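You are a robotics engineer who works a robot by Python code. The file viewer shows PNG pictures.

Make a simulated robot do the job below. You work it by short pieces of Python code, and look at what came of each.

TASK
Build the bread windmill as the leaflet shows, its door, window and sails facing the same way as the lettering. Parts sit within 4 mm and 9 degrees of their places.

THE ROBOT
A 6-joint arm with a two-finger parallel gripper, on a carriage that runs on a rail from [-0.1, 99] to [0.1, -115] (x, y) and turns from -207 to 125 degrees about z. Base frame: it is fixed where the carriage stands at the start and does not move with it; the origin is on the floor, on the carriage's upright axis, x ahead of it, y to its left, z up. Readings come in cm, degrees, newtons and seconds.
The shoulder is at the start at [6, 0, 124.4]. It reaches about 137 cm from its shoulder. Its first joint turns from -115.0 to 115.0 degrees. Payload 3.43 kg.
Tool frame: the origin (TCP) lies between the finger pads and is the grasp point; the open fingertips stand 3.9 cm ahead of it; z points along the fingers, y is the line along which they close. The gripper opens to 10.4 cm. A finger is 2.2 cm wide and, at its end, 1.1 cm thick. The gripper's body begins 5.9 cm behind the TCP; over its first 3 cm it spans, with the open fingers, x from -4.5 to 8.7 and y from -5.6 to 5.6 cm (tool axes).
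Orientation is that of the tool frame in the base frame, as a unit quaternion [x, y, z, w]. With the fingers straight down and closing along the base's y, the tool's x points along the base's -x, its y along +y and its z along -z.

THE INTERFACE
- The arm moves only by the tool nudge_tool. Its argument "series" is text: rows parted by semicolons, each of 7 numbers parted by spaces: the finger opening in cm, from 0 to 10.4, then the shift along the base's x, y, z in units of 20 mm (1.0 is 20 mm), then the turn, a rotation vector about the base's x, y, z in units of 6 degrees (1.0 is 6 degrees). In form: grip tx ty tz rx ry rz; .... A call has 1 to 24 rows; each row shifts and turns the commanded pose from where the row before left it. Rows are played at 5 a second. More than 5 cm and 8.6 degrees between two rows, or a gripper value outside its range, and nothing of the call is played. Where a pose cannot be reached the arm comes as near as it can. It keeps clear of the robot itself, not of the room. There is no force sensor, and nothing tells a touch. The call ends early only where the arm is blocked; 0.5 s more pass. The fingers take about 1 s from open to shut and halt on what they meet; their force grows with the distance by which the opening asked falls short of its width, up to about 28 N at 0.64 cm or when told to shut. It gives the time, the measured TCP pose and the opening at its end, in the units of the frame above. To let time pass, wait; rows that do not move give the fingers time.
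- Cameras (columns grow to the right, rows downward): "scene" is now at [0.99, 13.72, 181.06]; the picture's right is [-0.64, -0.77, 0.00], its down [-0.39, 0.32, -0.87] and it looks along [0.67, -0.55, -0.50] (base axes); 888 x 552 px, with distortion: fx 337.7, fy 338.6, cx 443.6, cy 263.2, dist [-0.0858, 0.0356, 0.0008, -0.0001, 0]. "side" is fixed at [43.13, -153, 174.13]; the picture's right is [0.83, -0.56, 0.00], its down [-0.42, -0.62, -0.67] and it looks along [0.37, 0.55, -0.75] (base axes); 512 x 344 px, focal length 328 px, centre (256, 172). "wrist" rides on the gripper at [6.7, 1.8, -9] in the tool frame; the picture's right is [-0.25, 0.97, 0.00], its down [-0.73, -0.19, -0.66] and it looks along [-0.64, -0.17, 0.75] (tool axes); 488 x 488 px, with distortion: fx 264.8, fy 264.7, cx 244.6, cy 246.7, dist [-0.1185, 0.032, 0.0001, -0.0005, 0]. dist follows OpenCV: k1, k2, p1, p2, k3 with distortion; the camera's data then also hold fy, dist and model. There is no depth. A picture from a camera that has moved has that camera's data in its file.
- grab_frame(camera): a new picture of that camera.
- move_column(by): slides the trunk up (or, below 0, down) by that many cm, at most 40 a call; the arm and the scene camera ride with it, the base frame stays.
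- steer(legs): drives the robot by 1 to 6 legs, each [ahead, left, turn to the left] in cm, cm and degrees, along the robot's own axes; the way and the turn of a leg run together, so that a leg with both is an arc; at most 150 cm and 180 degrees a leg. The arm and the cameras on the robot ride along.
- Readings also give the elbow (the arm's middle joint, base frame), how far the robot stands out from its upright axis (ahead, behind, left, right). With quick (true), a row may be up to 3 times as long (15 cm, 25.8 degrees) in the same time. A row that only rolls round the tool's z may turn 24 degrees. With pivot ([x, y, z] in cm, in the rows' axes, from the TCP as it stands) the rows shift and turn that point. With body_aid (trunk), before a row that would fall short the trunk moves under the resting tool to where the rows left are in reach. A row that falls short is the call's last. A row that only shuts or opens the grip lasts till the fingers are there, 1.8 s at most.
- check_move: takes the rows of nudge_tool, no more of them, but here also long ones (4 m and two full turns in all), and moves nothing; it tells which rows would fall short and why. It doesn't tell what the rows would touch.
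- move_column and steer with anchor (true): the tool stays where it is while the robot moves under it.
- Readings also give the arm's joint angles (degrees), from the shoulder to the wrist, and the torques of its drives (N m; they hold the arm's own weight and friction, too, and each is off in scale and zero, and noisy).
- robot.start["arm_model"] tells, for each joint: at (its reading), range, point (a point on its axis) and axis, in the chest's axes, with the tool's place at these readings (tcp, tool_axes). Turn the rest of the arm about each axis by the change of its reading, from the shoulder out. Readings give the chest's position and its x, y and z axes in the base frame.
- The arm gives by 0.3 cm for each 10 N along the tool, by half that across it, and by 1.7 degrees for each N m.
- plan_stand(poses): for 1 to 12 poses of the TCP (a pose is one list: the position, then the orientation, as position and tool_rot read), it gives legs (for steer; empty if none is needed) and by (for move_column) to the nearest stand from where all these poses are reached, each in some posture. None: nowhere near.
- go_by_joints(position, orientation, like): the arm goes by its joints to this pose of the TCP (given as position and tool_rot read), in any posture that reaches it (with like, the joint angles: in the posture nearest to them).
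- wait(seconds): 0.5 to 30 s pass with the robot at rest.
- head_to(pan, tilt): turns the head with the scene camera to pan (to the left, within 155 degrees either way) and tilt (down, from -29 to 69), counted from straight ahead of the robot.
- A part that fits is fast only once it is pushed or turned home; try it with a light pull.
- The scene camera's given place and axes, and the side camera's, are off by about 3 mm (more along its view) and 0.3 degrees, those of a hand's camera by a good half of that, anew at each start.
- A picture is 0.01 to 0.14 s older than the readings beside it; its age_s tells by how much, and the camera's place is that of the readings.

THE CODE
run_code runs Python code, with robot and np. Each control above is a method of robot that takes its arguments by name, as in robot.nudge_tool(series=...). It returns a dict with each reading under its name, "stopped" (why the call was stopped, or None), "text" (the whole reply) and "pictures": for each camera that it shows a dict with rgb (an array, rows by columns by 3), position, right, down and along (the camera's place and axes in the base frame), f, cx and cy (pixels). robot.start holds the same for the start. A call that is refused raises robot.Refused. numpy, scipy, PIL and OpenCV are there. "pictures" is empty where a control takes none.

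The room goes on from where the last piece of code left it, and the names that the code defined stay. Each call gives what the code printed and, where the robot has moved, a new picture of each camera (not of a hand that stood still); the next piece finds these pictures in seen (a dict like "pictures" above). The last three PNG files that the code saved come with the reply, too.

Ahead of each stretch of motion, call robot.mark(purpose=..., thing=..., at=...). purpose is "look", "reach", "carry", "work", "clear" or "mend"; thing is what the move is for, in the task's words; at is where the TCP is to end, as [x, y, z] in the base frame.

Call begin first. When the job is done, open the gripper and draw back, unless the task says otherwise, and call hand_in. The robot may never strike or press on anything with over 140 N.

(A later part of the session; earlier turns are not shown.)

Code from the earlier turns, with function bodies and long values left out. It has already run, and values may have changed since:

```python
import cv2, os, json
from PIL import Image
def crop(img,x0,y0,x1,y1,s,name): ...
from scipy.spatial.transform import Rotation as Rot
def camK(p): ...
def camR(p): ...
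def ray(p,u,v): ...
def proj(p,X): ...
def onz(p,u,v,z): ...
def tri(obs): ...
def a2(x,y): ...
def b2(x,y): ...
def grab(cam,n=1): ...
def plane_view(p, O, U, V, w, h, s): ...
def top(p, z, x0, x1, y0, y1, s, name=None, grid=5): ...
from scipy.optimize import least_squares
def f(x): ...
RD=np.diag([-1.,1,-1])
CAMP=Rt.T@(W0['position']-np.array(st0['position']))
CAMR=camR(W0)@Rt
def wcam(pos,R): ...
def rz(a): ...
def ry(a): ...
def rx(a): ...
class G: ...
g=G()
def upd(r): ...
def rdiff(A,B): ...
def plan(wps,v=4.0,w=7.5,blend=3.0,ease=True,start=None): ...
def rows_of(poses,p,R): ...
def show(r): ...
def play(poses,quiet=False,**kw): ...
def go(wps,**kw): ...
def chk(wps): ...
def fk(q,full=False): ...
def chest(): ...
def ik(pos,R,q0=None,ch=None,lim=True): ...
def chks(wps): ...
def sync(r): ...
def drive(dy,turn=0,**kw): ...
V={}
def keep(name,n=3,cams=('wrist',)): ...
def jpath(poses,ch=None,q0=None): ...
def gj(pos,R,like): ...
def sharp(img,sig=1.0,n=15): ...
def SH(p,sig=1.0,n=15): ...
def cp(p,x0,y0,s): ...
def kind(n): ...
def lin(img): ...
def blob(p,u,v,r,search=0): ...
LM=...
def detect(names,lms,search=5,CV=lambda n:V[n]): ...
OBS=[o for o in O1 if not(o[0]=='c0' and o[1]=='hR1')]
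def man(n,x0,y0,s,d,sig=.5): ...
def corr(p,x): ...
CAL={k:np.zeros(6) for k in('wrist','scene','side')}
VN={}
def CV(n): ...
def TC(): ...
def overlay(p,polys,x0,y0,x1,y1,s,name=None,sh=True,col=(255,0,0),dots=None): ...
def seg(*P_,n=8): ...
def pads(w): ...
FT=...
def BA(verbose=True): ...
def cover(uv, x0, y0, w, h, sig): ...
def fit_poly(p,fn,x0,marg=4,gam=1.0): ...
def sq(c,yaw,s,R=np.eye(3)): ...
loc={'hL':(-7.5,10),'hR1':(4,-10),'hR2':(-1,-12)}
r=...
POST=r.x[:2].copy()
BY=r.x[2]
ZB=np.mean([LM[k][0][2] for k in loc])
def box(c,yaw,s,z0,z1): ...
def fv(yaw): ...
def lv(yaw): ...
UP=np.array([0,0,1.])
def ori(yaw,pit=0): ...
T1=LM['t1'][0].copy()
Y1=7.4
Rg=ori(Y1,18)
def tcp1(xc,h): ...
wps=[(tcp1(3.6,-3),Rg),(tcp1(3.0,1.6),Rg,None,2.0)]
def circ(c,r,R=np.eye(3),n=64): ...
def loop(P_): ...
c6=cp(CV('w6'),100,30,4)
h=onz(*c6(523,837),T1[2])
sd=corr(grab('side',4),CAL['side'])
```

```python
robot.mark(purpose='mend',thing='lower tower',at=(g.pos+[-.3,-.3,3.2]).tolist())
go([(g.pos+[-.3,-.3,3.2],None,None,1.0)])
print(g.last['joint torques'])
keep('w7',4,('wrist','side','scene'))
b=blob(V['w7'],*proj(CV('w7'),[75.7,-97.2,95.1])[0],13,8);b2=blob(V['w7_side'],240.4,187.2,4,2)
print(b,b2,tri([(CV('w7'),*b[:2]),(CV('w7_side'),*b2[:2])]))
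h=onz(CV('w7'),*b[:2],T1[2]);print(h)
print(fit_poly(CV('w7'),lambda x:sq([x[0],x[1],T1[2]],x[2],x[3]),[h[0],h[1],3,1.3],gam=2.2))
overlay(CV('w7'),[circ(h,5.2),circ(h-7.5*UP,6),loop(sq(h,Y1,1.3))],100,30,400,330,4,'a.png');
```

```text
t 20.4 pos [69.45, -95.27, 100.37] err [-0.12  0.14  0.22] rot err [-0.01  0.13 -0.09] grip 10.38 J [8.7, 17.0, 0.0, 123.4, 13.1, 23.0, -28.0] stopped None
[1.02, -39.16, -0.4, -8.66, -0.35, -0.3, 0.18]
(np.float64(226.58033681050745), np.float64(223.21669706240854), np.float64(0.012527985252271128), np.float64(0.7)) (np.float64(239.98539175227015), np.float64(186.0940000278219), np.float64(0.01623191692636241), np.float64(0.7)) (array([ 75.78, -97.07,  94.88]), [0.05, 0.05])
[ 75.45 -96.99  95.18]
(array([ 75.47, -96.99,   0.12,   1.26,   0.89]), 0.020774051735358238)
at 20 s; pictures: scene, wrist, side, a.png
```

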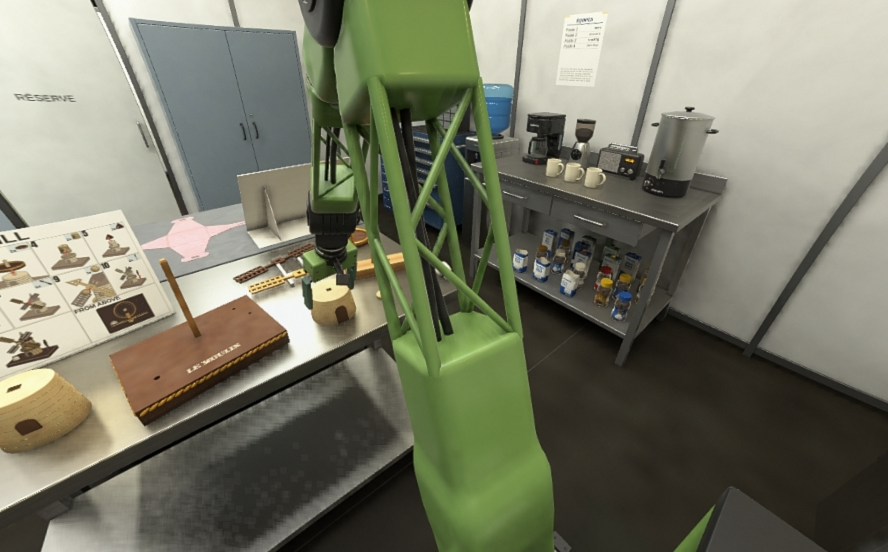

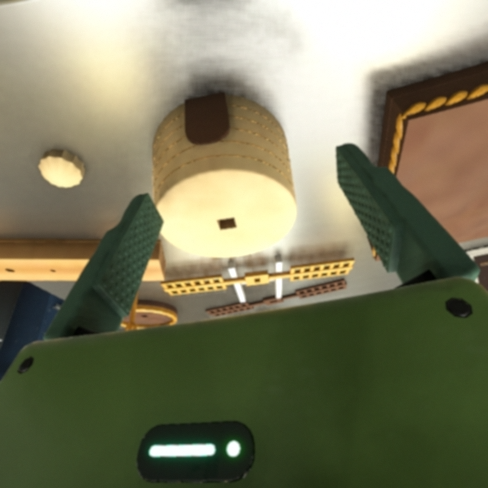

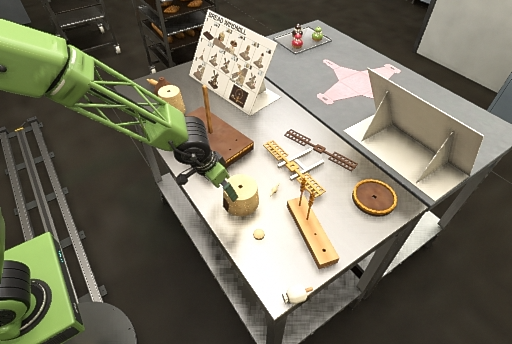

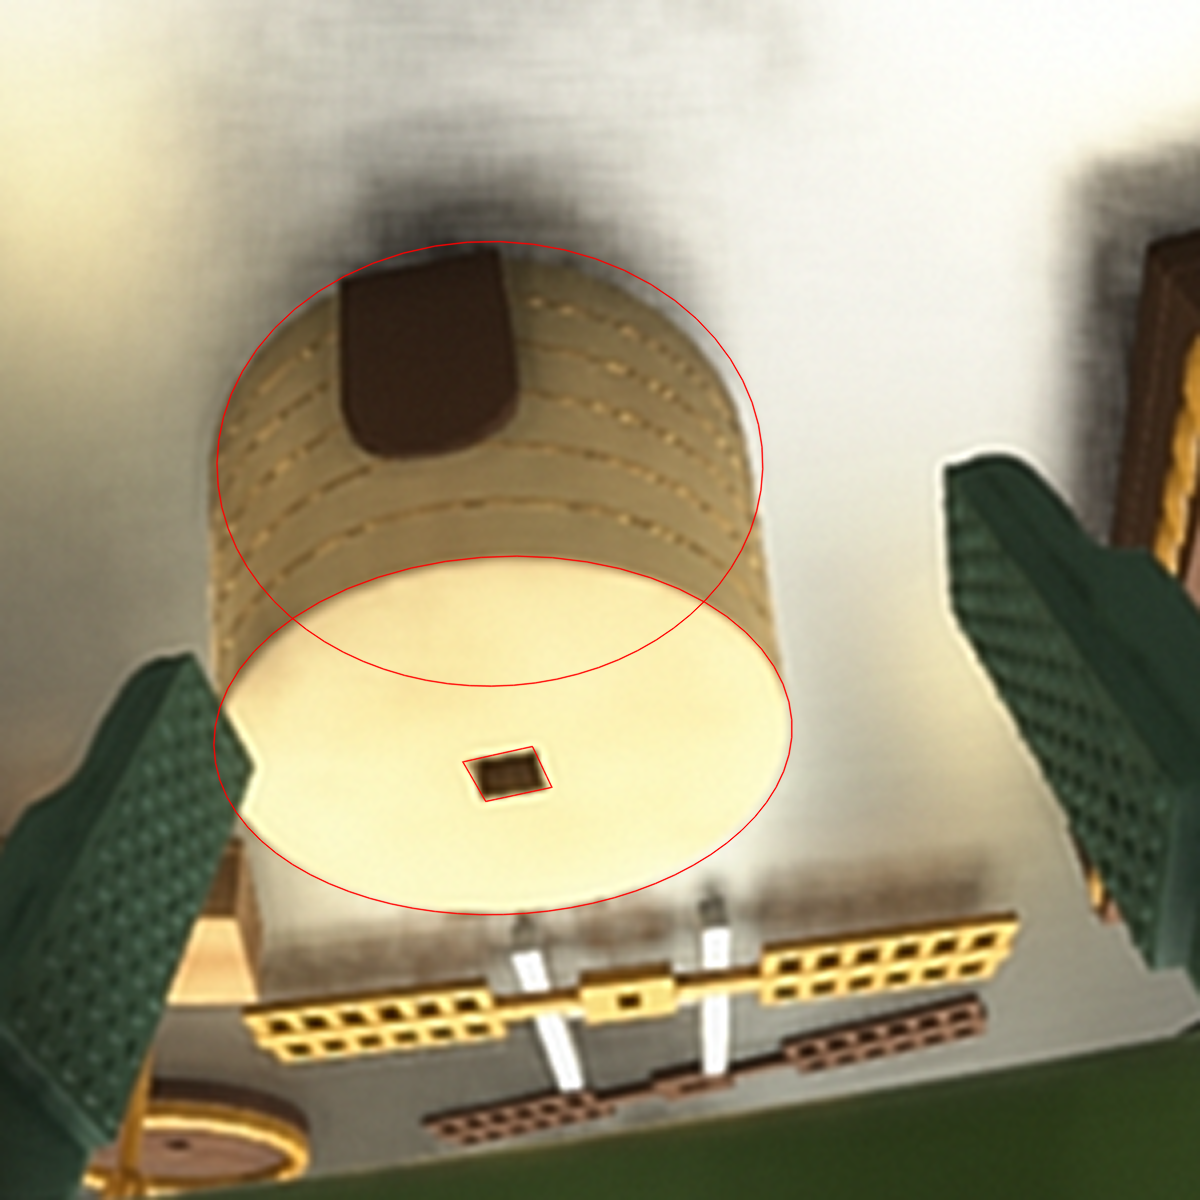

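```python
from scipy.ndimage import map_coordinates, gaussian_filter1d
# mask of the gripper in the wrist picture
def gmask(p,w):
    q=TC();m=np.zeros((488,488),np.uint8)
    for s in(-1,1):
        P_=np.array([[x,s*(w/2+y),z] for x in(-1.1,1.1) for y,z in((0,3.9),(1.1,3.9),(1.6,.8),(0,-3.5),(2.2,-3.5))])
        cv2.fillConvexPoly(m,cv2.convexHull(proj(q,P_).round().astype(np.int32)),1)
    cv2.fillPoly(m,[np.array([[0,370],[25,340],[244,314],[450,277],[488,282],[488,488],[0,488]])],1)
    return cv2.dilate(m,np.ones((7,7),np.uint8))>0
def edges(p,pts,tang,rng=4,mask=None,thr=.02):
    uv=proj(p,pts);t=proj(p,pts+tang*.01)-uv;t/=np.linalg.norm(t,axis=1)[:,None];n=np.c_[t[:,1],-t[:,0]]
    L=lin(p['rgb']);s=np.arange(-rng-2,rng+2.01,.25);out=[]
    for i in range(len(uv)):
        u,v=uv[i]
        if not(rng+3<u<L.shape[1]-rng-4 and rng+3<v<L.shape[0]-rng-4): continue
        if mask is not None and mask[int(v),int(u)]: continue
        pr=np.mean([[map_coordinates(L[...,c],[v+s*n[i,1]+k*t[i,1],u+s*n[i,0]+k*t[i,0]],order=1) for c in range(3)] for k in(-1,0,1)],0)
        gd=np.linalg.norm(gaussian_filter1d(pr,3,axis=1,order=1),axis=0)*4
        j=8+np.argmax(gd[8:-8])
        if gd[j]<thr or j<=8 or j>=len(s)-9: continue
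        d=s[j]+.25*.5*(gd[j-1]-gd[j+1])/(gd[j-1]-2*gd[j]+gd[j+1])
        out.append((i,uv[i]+d*n[i],n[i]))
    return out
def fit_edges(views,model,x0,prior=None,rngs=(6,3,2),thr=.02,masks=None):
    """model(x,p)->(pts,tangents)"""
    x=np.array(x0,float)
    for rg in rngs:
        E=[edges(p,*model(x,p),rg,masks[k] if masks else None,thr) for k,p in enumerate(views)]
        def f(y):
            res=[]
            for p,e in zip(views,E):
                if not e: continue
                uv=proj(p,model(y,p)[0][[a[0] for a in e]])
                res.append(((uv-np.array([a[1] for a in e]))*np.array([a[2] for a in e])).sum(1)/.3)
            if prior is not None: res.append((y-np.array(x0))/np.array(prior))
            return np.concatenate(res)
        r=least_squares(f,x,loss='cauchy',f_scale=1.0);x=r.x
    sd=np.sqrt(np.diag(np.linalg.pinv(r.jac.T@r.jac)))
    return x,sd,sum(map(len,E)),float(np.median(np.abs(r.fun))*.3)
def tilt(a,b): return Rot.from_rotvec(np.radians([a,b,0])).as_matrix()
def ring(c,R,r,a0=0,a1=360,n=90):
    a=np.radians(np.linspace(a0,a1,n,endpoint=False));return c+np.c_[np.cos(a),np.sin(a),0*a]*r@R.T,np.c_[-np.sin(a),np.cos(a),0*a]@R.T
def sqe(c,R,yaw,s,n=5):
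    C=sq(c,yaw,s,R);P_=[];T_=[]
    for a,b in zip(C,np.roll(C,-1,0)):
        for t in np.linspace(.3,.7,n): P_.append(a+(b-a)*t);T_.append((b-a)/s)
    return np.array(P_),np.array(T_)
def cone_sil(c,R,r0,r1,H,p,n=14):
    o=R.T@(p['position']-c);D=np.hypot(o[0],o[1]);ph=np.arctan2(o[1],o[0]);k=(r1-r0)/H
    al=np.arccos(np.clip((r0-k*o[2])/D,-1,1));P_=[];T_=[]
    for s in(-1,1):
        e=np.array([np.cos(ph+s*al),np.sin(ph+s*al),0]);a=e*r0;b=e*r1-[0,0,H]
        for t in np.linspace(.1,.9,n): P_.append(c+R@(a+(b-a)*t));T_.append(R@(b-a)/H)
    b=ring(c-R@[0,0,H],R,r1,np.degrees(ph-al)+4,np.degrees(ph+al)-4,40)
    return np.vstack([P_,b[0]]),np.vstack([T_,b[1]])
def cat(*a): return np.vstack([b[0] for b in a]),np.vstack([b[1] for b in a])
def tower(x,p):
    c=x[:3];R=tilt(x[3],x[4]);return cat(ring(c,R,x[6]),sqe(c,R,x[5],1.3),cone_sil(c,R,x[6],x[7],x[8],p))
M10=gmask(None,10.38)
print('first',*fit_edges([CV('w4'),CV('w5'),CV('w3')],tower,[*T1,0,0,7.4,5.2,5.9,7.5],[1,1,1,.01,.01,5,1,1,1],masks=[M10]*3))
print('upper',*fit_edges([CV('w1'),CV('w3')],tower,[*LM['t2'][0],0,0,0,4,5,10],[1,1,1,.01,.01,5,1,1,1],masks=[M10]*2))
```

```text
first [ 75.1  -94.41  95.13  -0.27   0.     6.58   5.26   6.01   7.29] [0.   0.01 0.01 0.07 0.01 2.14 0.   0.01 0.03] 431 0.1268679771144784
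upper [ 77.37 -41.43  97.66   0.     0.    -0.35   4.17   5.12  10.  ] [0.01 0.01 0.02 0.01 0.01 2.32 0.   0.01 0.04] 326 0.1140370976423841
at 20 s; pictures: none, as the robot has not moved
```

```python
PR1=[1,1,1,5,5,8,.005,.005,.2]
x7=fit_edges([CV('w7')],tower,[75.5,-97,95.15,0,0,0,5.25,6,7.3],PR1,masks=[M10]);print(x7)
x6=fit_edges([CV('w6')],tower,[75.6,-97.2,94.7,0,0,2,5.25,6,7.3],PR1,masks=[M10]);print(x6)
def tower_ov(x): 
    R=tilt(x[3],x[4]);return [circ(x[:3],x[6],R),circ(x[:3]-R@[0,0,x[8]],x[7],R),loop(sq(x[:3],x[5],1.3,R))]
Image.fromarray(np.hstack([overlay(CV('w7'),tower_ov(x7[0]),130,70,330,290,4),overlay(CV('w6'),tower_ov(x6[0]),130,70,330,290,4)])).save('a.png')
print(V['w6']['position'],V['w6']['tcp']+V['w6']['tR']@CAMP)
print(V['w7']['position'],V['w7']['tcp']+V['w7']['tR']@CAMP)
```

```text
(array([ 75.76, -97.04,  94.96,  -1.66,   0.75,  -0.33,   5.25,   6.  ,   7.34]), array([0.02, 0.01, 0.02, 0.08, 0.1 , 2.35, 0.01, 0.01, 0.04]), 143, 0.197310317590824)
(array([ 76.33, -97.15,  94.27,  -0.83,   0.19,  11.64,   5.34,   6.  ,   8.68]), array([0.04, 0.01, 0.03, 0.08, 0.1 , 3.84, 0.02, 0.01, 0.06]), 126, 0.14307284026412925)
[ 60.08 -94.52 104.29] [ 60.03 -94.45 104.29]
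[ 60.11 -94.89 106.77] [ 60.13 -94.6  106.87]
at 20 s; pictures: a.png
```

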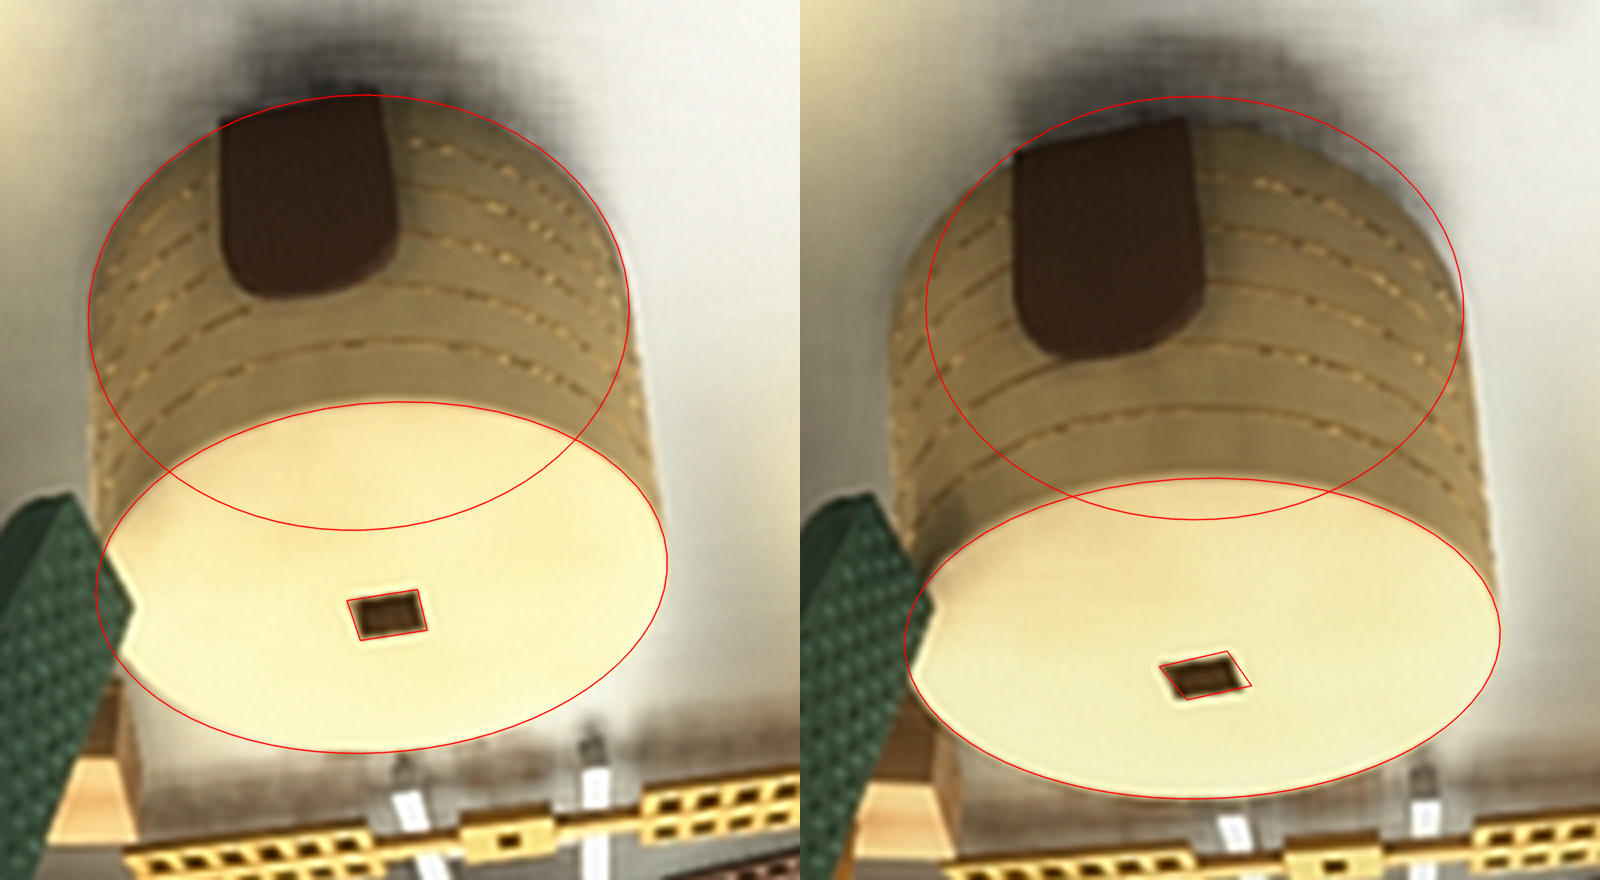

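```python
for i in range(3):
    r=robot.grab_frame(camera='wrist');print(r.get('position'),r.get('tool_rot'),r['pictures']['wrist']['position'],r['pictures']['wrist']['along'],r.get('time'))
ims=[top(SH(CV(n)),89.,64,102,-116,-76,17,None,2) for n in('w5','w7','w6','w4')]
Image.fromarray(np.vstack([np.hstack(ims[:2]),np.hstack(ims[2:])])).save('a.png')
```

```text
None None [ 60.11 -94.89 106.77] [ 0.85 -0.06 -0.52] None
None None [ 60.11 -94.89 106.77] [ 0.85 -0.06 -0.52] None
None None [ 60.11 -94.89 106.77] [ 0.85 -0.06 -0.52] None
at 20 s; pictures: a.png
```

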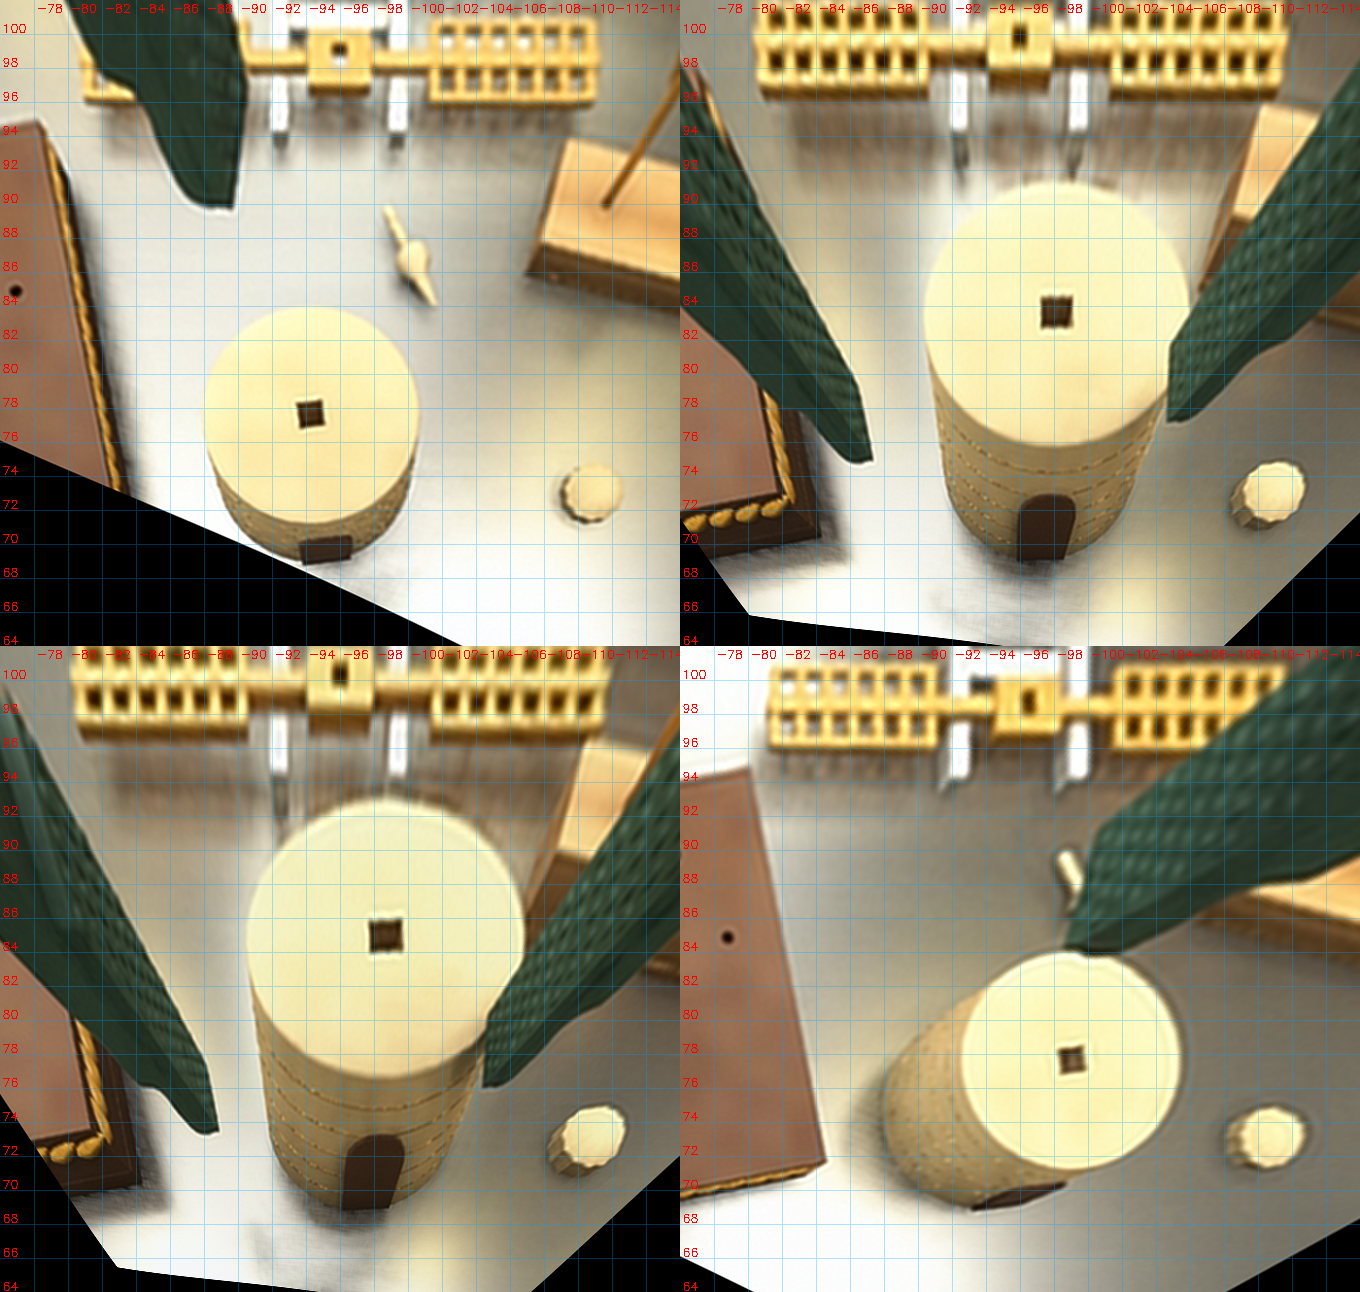

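```python
def pic_tcp(p):
    R=camR(p).T@CAMR;return np.array(p['position'])-R@CAMP,R
def cmdcam(n):
    """camera of picture n, placed as if the tool were exactly at its commanded pose"""
    q=corr(wcam(*V[n]['cmd']),CAL['wrist']);q['rgb']=V[n]['rgb'];return q
def toolcam(n):
    q=TC();q['rgb']=V[n]['rgb'];return q
def keep(name,n=3,cams=('wrist',)):
    for c in cams:
        p=grab(c,n); p['tcp']=g.mpos.copy(); p['tR']=g.mR.copy(); p['cmd']=(g.pos.copy(),g.R.copy()); p['w']=g.last['grip_width']; V[name+('' if c=='wrist' else '_'+c)]=p
    if 'wrist' in cams:
        a,b=pic_tcp(V[name]);print(name,'pic-cmd',a-g.pos,rdiff(g.R,b))
    return V.get(name)
keep('w7',4)
x7=fit_edges([cmdcam('w7')],tower,[75.8,-97,94.9,0,0,0,5.25,6,7.45],[1,1,1,.3,.3,8,.002,.002,.02],masks=[M10]);print(x7)
T1=x7[0][:3].copy();Y1=0.0;Rg=ori(Y1,18)
robot.mark(purpose='reach',thing='lower tower',at=tcp1(1.6,1.6).tolist())
go([(tcp1(4.4,-1.2),Rg,None,1.2),(tcp1(4.3,1.6),Rg,None,1.0),(tcp1(2.6,1.6),Rg,None,.6)])
keep('w8',4)
x8=fit_edges([cmdcam('w8')],tower,x7[0],[1,1,1,.3,.3,8,.002,.002,.02],masks=[M10]);print(x8,g.last['joint torques'])
overlay(cmdcam('w8'),tower_ov(x8[0]),120,40,400,330,4,'a.png');
```

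```text
w7 pic-cmd [-0.16 -0.12  0.1 ] [ 0.09  0.25 -0.  ]
(array([ 75.98, -96.93,  94.85,  -1.63,   0.4 ,  -0.17,   5.25,   6.  ,   7.44]), array([0.02, 0.01, 0.01, 0.09, 0.08, 2.11, 0.  , 0.  , 0.02]), 144, 0.2074308683193256)
t 22.5 pos [70.96, -96.95, 96.74] err [-0.17 -0.02  0.12] rot err [0.   0.05 0.  ] grip 10.38 J [9.1, 20.3, 0.0, 123.8, 9.2, 18.3, -17.9] stopped None
w8 pic-cmd [-0.08 -0.13  0.03] [ 0.07 -0.01  0.03]
(array([ 76.05, -96.95,  94.79,  -1.29,   0.46,   0.5 ,   5.25,   6.  ,   7.35]), array([0.01, 0.  , 0.01, 0.08, 0.07, 2.57, 0.  , 0.  , 0.05]), 153, 0.28021235399913474) [1.19, -41.7, -0.11, -8.33, -0.22, -0.25, 0.11]
at 23 s; pictures: scene, wrist, side, a.png
```

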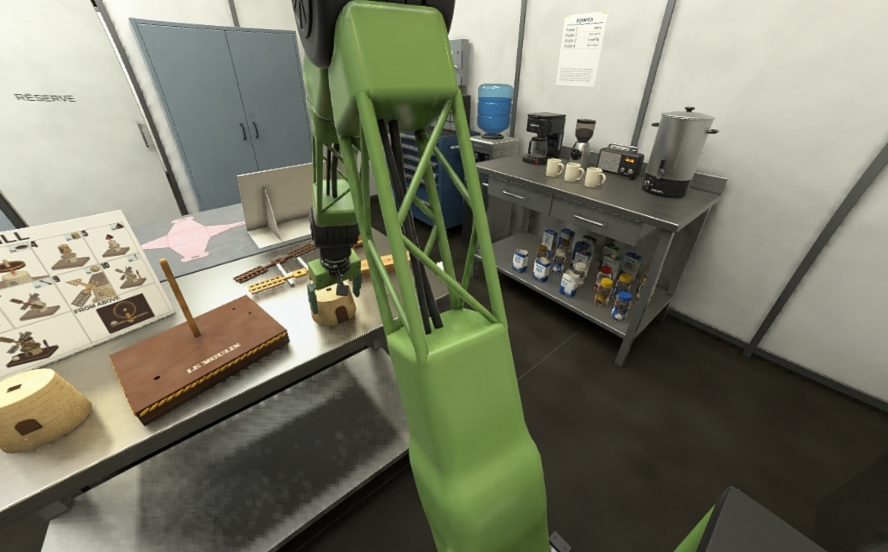

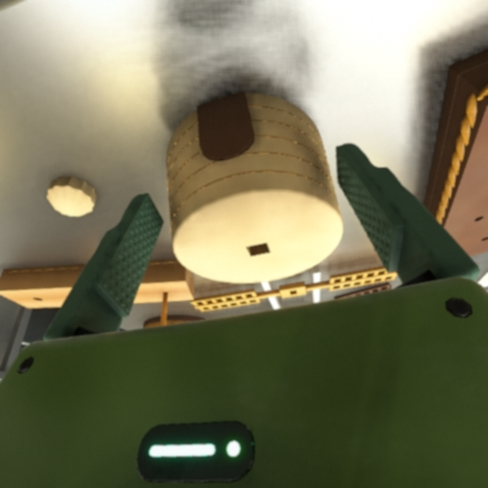

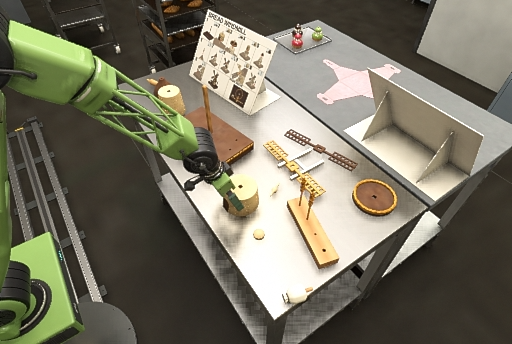

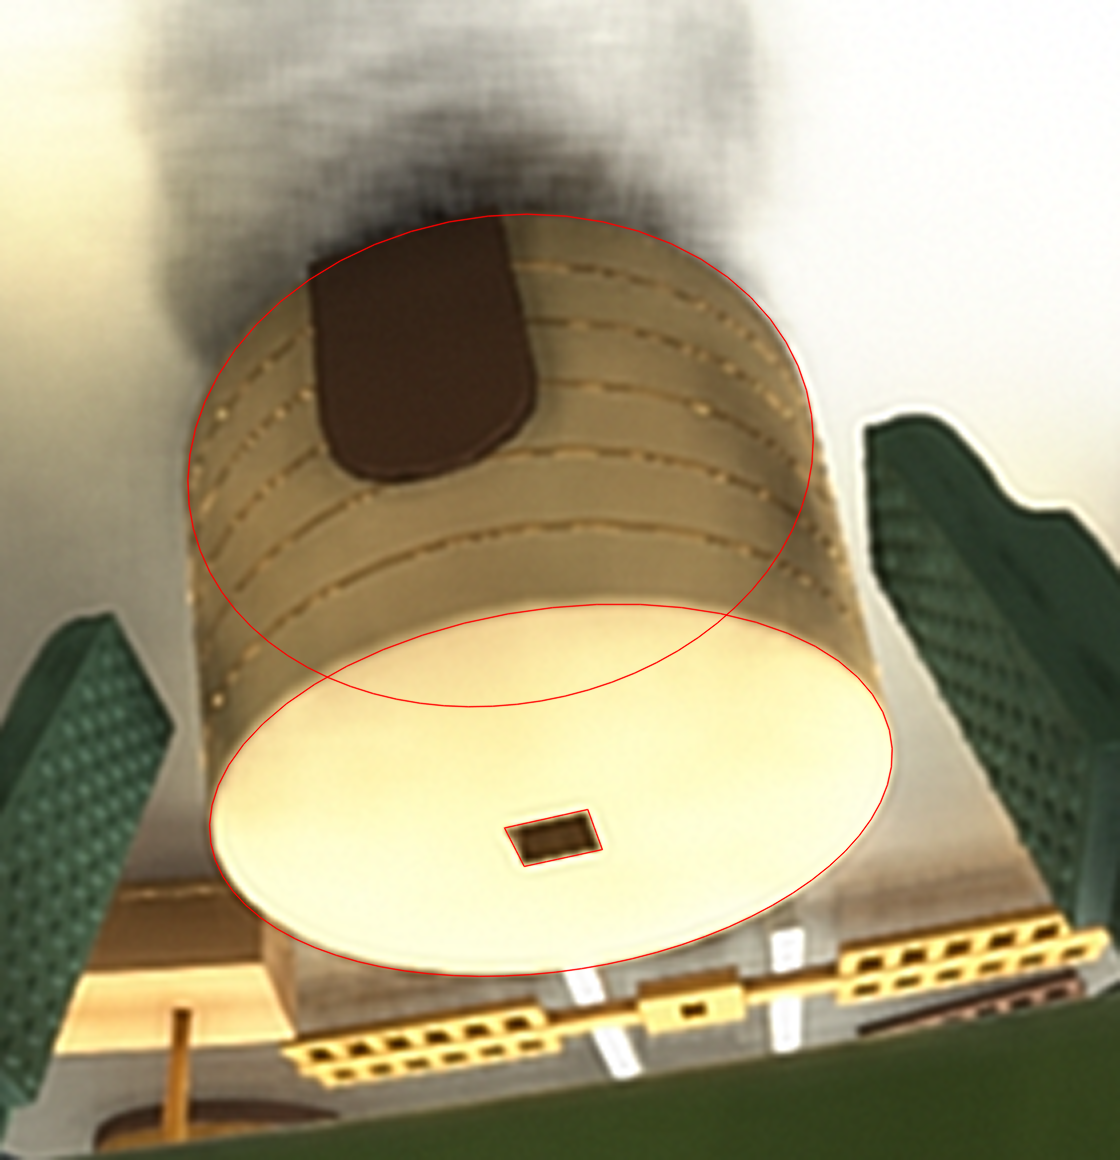

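```python
print('first',*fit_edges([CV('w4'),CV('w5'),CV('w3')],tower,[75.1,-94.41,95.13,0,0,7.4,5.2,5.9,7.5],[1,1,1,5,5,5,1,1,1],masks=[M10]*3))
print('upper',*fit_edges([CV('w1'),CV('w3')],tower,[*LM['t2'][0],0,0,0,4.17,5.1,10],[1,1,1,5,5,5,1,1,1],masks=[M10]*2))
print('now',*fit_edges([CV('w7'),CV('w8')],tower,[75.8,-97.05,94.95,-1,0,0,5.25,6,7.4],[1,1,1,5,5,5,1,1,1],masks=[M10]*2))
def topo(x,p):
    c=x[:3];R=tilt(x[3],x[4]);return cat(ring(c,R,x[6]),sqe(c,R,x[5],1.3))
for n in('w7','w8'):
    print(n,'top only',*fit_edges([CV(n)],topo,[75.8,-97.05,94.95,-1,0,0,5.25],[1,1,1,5,5,5,.001],masks=[M10]))
    print(n,'all',*fit_edges([CV(n)],tower,[75.8,-97.05,94.95,-1,0,0,5.25,6,7.4],[1,1,1,5,5,5,.001,1,1],masks=[M10]))
x=[75.75,-97.08,94.95,0,0,0,5.25,6,7.35]
Image.fromarray(np.hstack([overlay(CV('w7'),tower_ov(x),130,70,330,290,4),overlay(CV('w8'),tower_ov(x),155,70,355,290,4)])).save('a.png')
sd=corr(grab('side',6),CAL['side']);sc=corr(grab('scene',6),CAL['scene'])
Image.fromarray(np.hstack([overlay(sd,tower_ov(x),210,165,270,225,12,sh=False),overlay(sc,tower_ov(x),304,275,364,335,12,sh=False)])).save('b.png')
```

```text
first [ 75.1  -94.41  95.13  -0.22   0.41   6.57   5.27   6.     7.29] [0.01 0.01 0.01 0.07 0.09 2.12 0.   0.01 0.03] 436 0.10932555593920823
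upper [ 77.38 -41.43  97.65  -0.01   0.28   0.04   4.17   5.11   9.92] [0.01 0.01 0.02 0.07 0.12 2.31 0.01 0.01 0.05] 325 0.09776193604554224
now [ 75.82 -97.05  94.91  -1.33   0.51   0.18   5.22   5.98   7.62] [0.05 0.01 0.03 0.07 0.09 1.59 0.02 0.02 0.04] 290 0.393085981220108
w7 top only [ 75.92 -97.03  94.83  -0.77   0.14   0.35   5.25] [0.03 0.01 0.02 0.12 0.14 3.72 0.  ] 92 0.14546387637124203
w7 all [ 75.82 -97.05  94.91  -1.71   0.55  -0.16   5.25   6.05   7.35] [0.03 0.01 0.03 0.08 0.16 1.98 0.   0.02 0.04] 143 0.16785580965470415
w8 top only [ 76.04 -97.05  94.76  -0.43   0.28  -0.66   5.25] [0.01 0.   0.01 0.07 0.07 4.11 0.  ] 110 0.11284304940229326
w8 all [ 76.04 -97.06  94.76  -0.45   0.3   -0.7    5.25   6.23   7.35] [0.01 0.   0.01 0.07 0.07 4.11 0.   0.02 0.05] 139 0.14039346600413521
at 23 s; pictures: a.png, b.png
```

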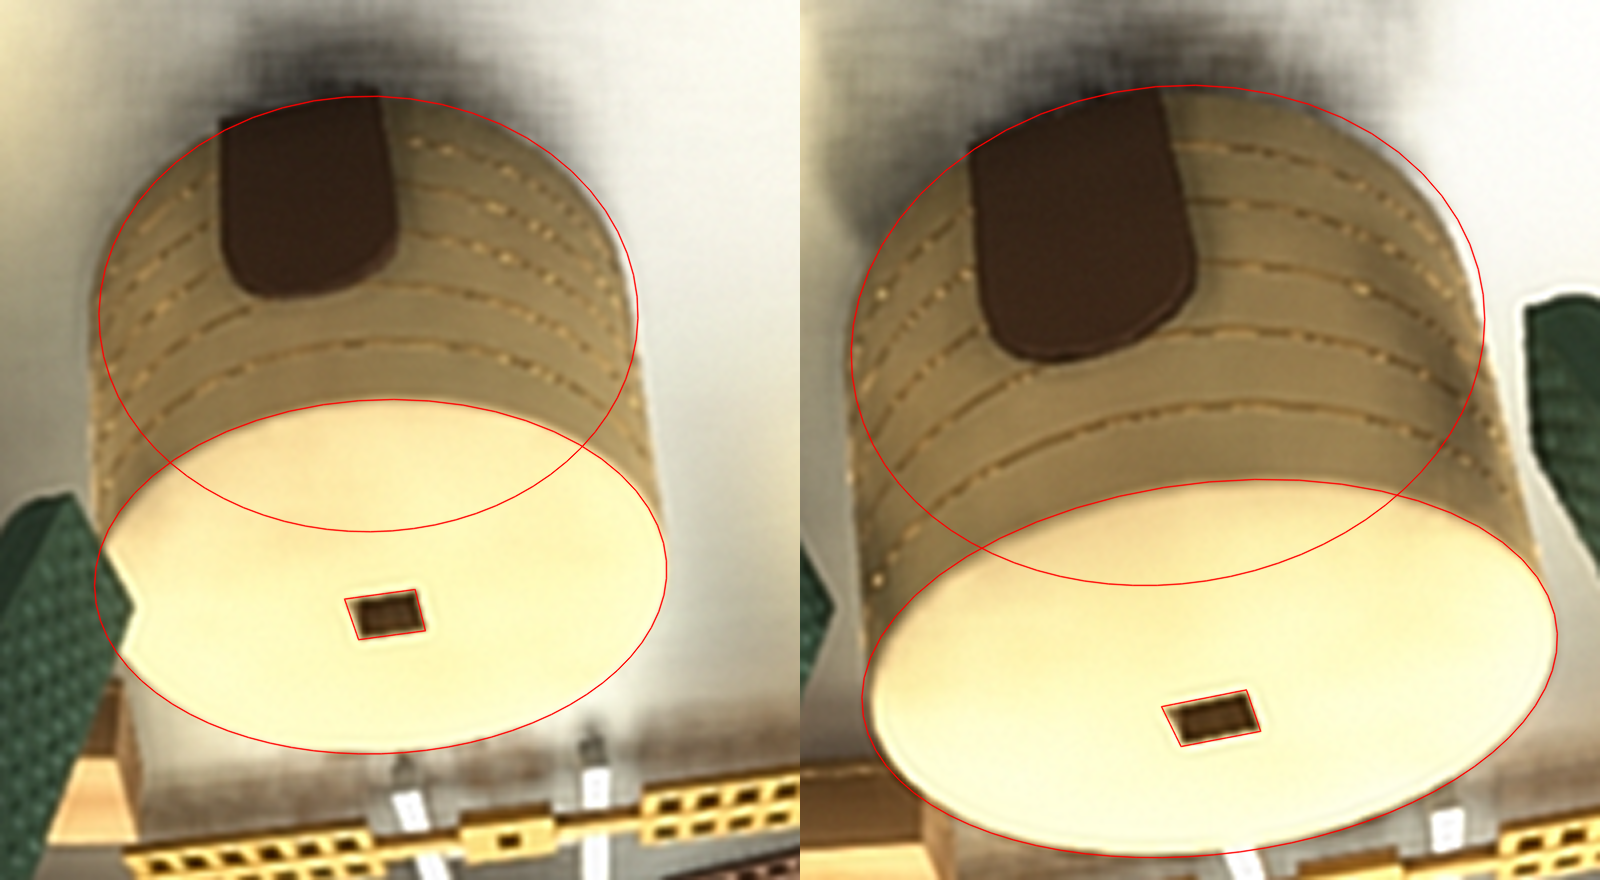

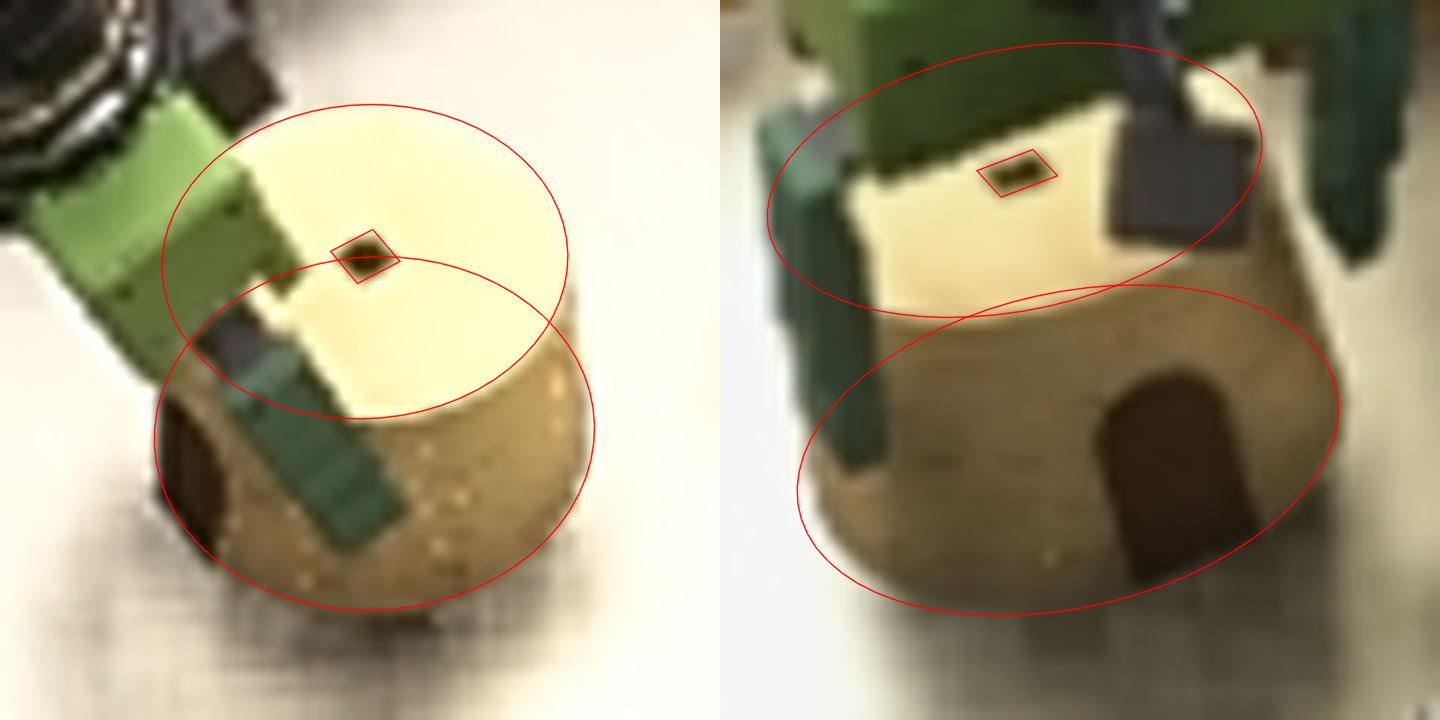

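```python
keep('w8',6,('side','scene'))
LM['t1b']=(np.array([75.75,-97.08,94.95]),1.6)
LM['gs']=(tri([(CV('w5'),933.5/3-.5,598.5/3-.5),(CV('w4'),605.5/3-.5,709.5/3-.5)])[0],1.0);print(LM['gs'])
O2=detect(['w7','w8','w7_side','w8_side','w7_scene','w8_scene'],['t1b','hR1','hR2','gs','hL','ho4','ho3','t2'],3)
for n in('w7','w8'):
    X=LM['t1b'][0];x,e=fit_poly(CV(n),lambda x:sq([x[0],x[1],X[2]],x[2],x[3]),[X[0],X[1],0,1.3],gam=2.2);print(n,x,e,proj(CV(n),[x[0],x[1],X[2]]))
print(O2)
```

```text
(array([ 97.66, -95.85,  90.05]), 1.0)
w7 [ 75.77 -97.04   0.17   1.29   0.9 ] 0.02274017766381779 [[226.61 223.39]]
w8 [ 75.76 -97.05   0.6    1.24   0.74] 0.033499070926281314 [[258.11 249.31]]
[('w7', 't1b', np.float64(226.5780187398982), np.float64(223.21893041789073), 0.25), ('w7', 'ho3', np.float64(52.487102368589404), np.float64(270.10162509211034), 0.25), ('w8', 't1b', np.float64(258.06992053391696), np.float64(249.09050113944483), 0.25), ('w8', 'ho4', np.float64(37.427263066533264), np.float64(298.503471951072), 0.25), ('w7_side', 't1b', np.float64(239.98441823781945), np.float64(186.0937358235576), 0.35), ('w7_side', 'hR1', np.float64(235.9722491872138), np.float64(139.6257388074571), 0.35), ('w7_side', 'hR2', np.float64(229.6130510273912), np.float64(149.06745169713605), 0.35), ('w7_side', 'ho4', np.float64(323.5783752575642), np.float64(249.86795040144017), 0.35), ('w7_side', 'ho3', np.float64(314.81988074040856), np.float64(233.63727449569342), 0.35), ('w7_side', 't2', np.float64(168.31242749543995), np.float64(90.64612231864687), 0.35), ('w8_side', 'hR1', np.float64(235.9776394081008), np.float64(139.61737743346575), 0.35), ('w8_side', 'hR2', np.float64(229.59208567781468), np.float64(149.06750952672738), 0.35), ('w8_side', 'ho4', np.float64(323.58328341612594), np.float64(249.8709898427697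), 0.35), ('w8_side', 'ho3', np.float64(314.82169013515073), np.float64(233.63923165403307), 0.35), ('w8_side', 't2', np.float64(168.29674452566493), np.float64(90.64408753112045), 0.35), ('w7_scene', 't1b', np.float64(328.38775697582565), np.float64(289.0617517727757), 0.25), ('w7_scene', 'hR1', np.float64(233.3423884139753), np.float64(308.4410808258342), 0.25), ('w7_scene', 'hR2', np.float64(249.345187728615), np.float64(312.5481919851254), 0.25), ('w7_scene', 'hL', np.float64(156.46455831994376), np.float64(377.4579838300748), 0.25), ('w7_scene', 't2', np.float64(13.659574514904357), np.float64(387.83982712897927), 0.25), ('w8_scene', 'hR1', np.float64(233.32356955581238), np.float64(308.4054734586106), 0.25), ('w8_scene', 'hR2', np.float64(249.39174104438686), np.float64(312.55239671075714), 0.25), ('w8_scene', 'hL', np.float64(156.45632452466094), np.float64(377.4419231179738), 0.25), ('w8_scene', 't2', np.float64(13.658376189778773), np.float64(387.83460400567503), 0.25)]
at 23 s; pictures: a.png
```

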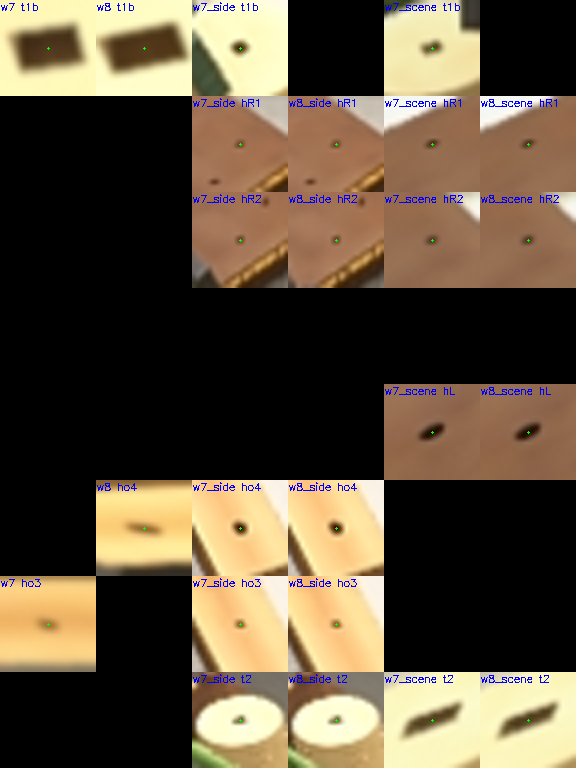

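```python
for o in O2:
    if o[0] in('w8_side','w8_scene'): continue
    if o[0]=='w7_side':
        if o[1] in('t1b','hR1'): OBS.append(('s0',)+o[1:])
    elif o[:2]==('w7','t1b'): OBS.append(('w7','t1b',226.61,223.39,.25))
    elif o[:2]==('w8','t1b'): OBS.append(('w8','t1b',258.11,249.31,.25))
    else: OBS.append(o)
def addblob(n,l,u,v,r,sig=.3,search=2):
    b=blob(V[n],u,v,r,search);print(n,l,np.array(b) if b else None)
    if b: OBS.append((n,l,b[0],b[1],sig))
addblob('w8','hR2',479.5,218,3,search=1)
man('w8',120,40,4,{'gs':(693,1010)});man('w7',100,30,4,{'gs':(629,1000),'gal':(178,1145)})
man('w5',0,0,3,{'gs':(933,598)},1.0);man('w4',0,0,3,{'gs':(605,709)},1.0)
BA();print({n:VN[n] for n in('w5','w7','w8')})
```

```text
w8 hR2 [478.58 218.25   0.22   0.7 ]
wrist [ 0.1   0.   -0.15  0.13 -0.04 -0.1 ] +- [0.03 0.04 0.06 0.11 0.08 0.09]
scene [ 0.09  0.21  0.31  0.18 -0.23  0.49] +- [0.14 0.2  0.14 0.11 0.09 0.12]
side [ 0.21  0.11 -0.    0.11 -0.24 -0.09] +- [0.22 0.21 0.22 0.11 0.12 0.12]
bFR [ 71.12 -83.78  91.46] +- [0.09 0.13 0.22]
bRL [ 86.81 -50.23  91.78] +- [0.16 0.1  0.21]
bRR [ 92.55 -79.46  91.68] +- [0.13 0.08 0.14]
cap [ 79.94 -27.04  95.02] +- [0.17 0.13 0.25]
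gal [ 111.99 -121.09   88.9 ] +- [0.2  0.12 0.17]
gs [ 97.93 -95.94  89.88] +- [0.3  0.08 0.17]
hL [ 72.69 -57.99  91.74] +- [0.07 0.05 0.09]
hR1 [ 87.78 -75.43  91.75] +- [0.08 0.06 0.08]
hR2 [ 83.24 -78.35  91.75] +- [0.07 0.06 0.08]
ho3 [  85.95 -121.47   90.67] +- [0.11 0.11 0.11]
ho4 [  84.6  -126.78   90.65] +- [0.11 0.13 0.12]
ptop [ 81.94 -66.38 112.02] +- [0.14 0.11 0.11]
t1 [ 75.13 -94.44  95.23] +- [0.07 0.06 0.08]
t1b [ 75.82 -97.06  94.9 ] +- [0.13 0.05 0.1 ]
t2 [ 77.37 -41.45  97.75] +- [0.09 0.06 0.11]
{'w5': array([ 0.01,  0.01,  0.01,  0.08, -0.05,  0.04]), 'w7': array([-0.02, -0.01,  0.02, -0.02, -0.03, -0.07]), 'w8': array([ 0.01, -0.01, -0.06, -0.01,  0.05, -0.03])}
at 23 s; pictures: none, as the robot has not moved
```

```python
def line(a,b,n=30,t0=0,t1=1):
    a,b=np.array(a,float),np.array(b,float);t=np.linspace(t0,t1,n)[:,None];return a+(b-a)*t,np.tile((b-a)/np.linalg.norm(b-a),(n,1))
def tab(x,p): return cat(line([x[0],-12,x[2]],[x[1],-128,x[2]],120))
def tab2(x,p): return cat(line([64,x[0],x[2]],[120,x[1],x[2]],80))
ns=['w1','w3','w4','w5','c0','leaf1_scene','w3_scene','w4_scene','w5_scene','s0']
for n in ns:
    p=CV(n);e=edges(p,*tab([62.2,62.6,87.5],p),7,M10 if kind(n)=='wrist' else None,.015)
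    P_=np.array([onz(p,*a[1],87.5) for a in e]);
    if len(P_)>8:
        r=least_squares(lambda x:P_[:,0]-x[0]-x[1]*(P_[:,1]+70),[62.4,0],loss='cauchy',f_scale=.05)
        print(n,len(P_),r.x[0].round(2),r.x[1].round(4),'slope dx/dz',((62.4-p['position'][0])/(87.5-p['position'][2])).round(3),np.median(np.abs(r.fun)).round(3))
crop(sharp(V['w7']['rgb']),350,40,488,200,6,'a.png')
crop(sharp(V['w8']['rgb']),170,70,350,180,8,'b.png')
crop(sharp(V['w4']['rgb']),60,80,200,210,8,'c.png')
```

```text
w1 57 62.62 -0.0005 slope dx/dz -0.039 0.01
w3 19 62.67 -0.0026 slope dx/dz 0.015 0.007
w4 19 62.62 -0.0037 slope dx/dz 0.015 0.009
w5 18 62.8 0.0015 slope dx/dz 0.018 0.012
c0 85 62.39 -0.0024 slope dx/dz -0.658 0.021
leaf1_scene 90 62.5 0.0006 slope dx/dz -0.656 0.022
w3_scene 101 62.47 -0.0002 slope dx/dz -1.066 0.071
w4_scene 97 62.51 -0.0008 slope dx/dz -1.065 0.057
w5_scene 81 62.47 0.0017 slope dx/dz -1.064 0.053
s0 120 62.63 0.0014 slope dx/dz -0.221 0.014
at 23 s; pictures: a.png, b.png, c.png
```

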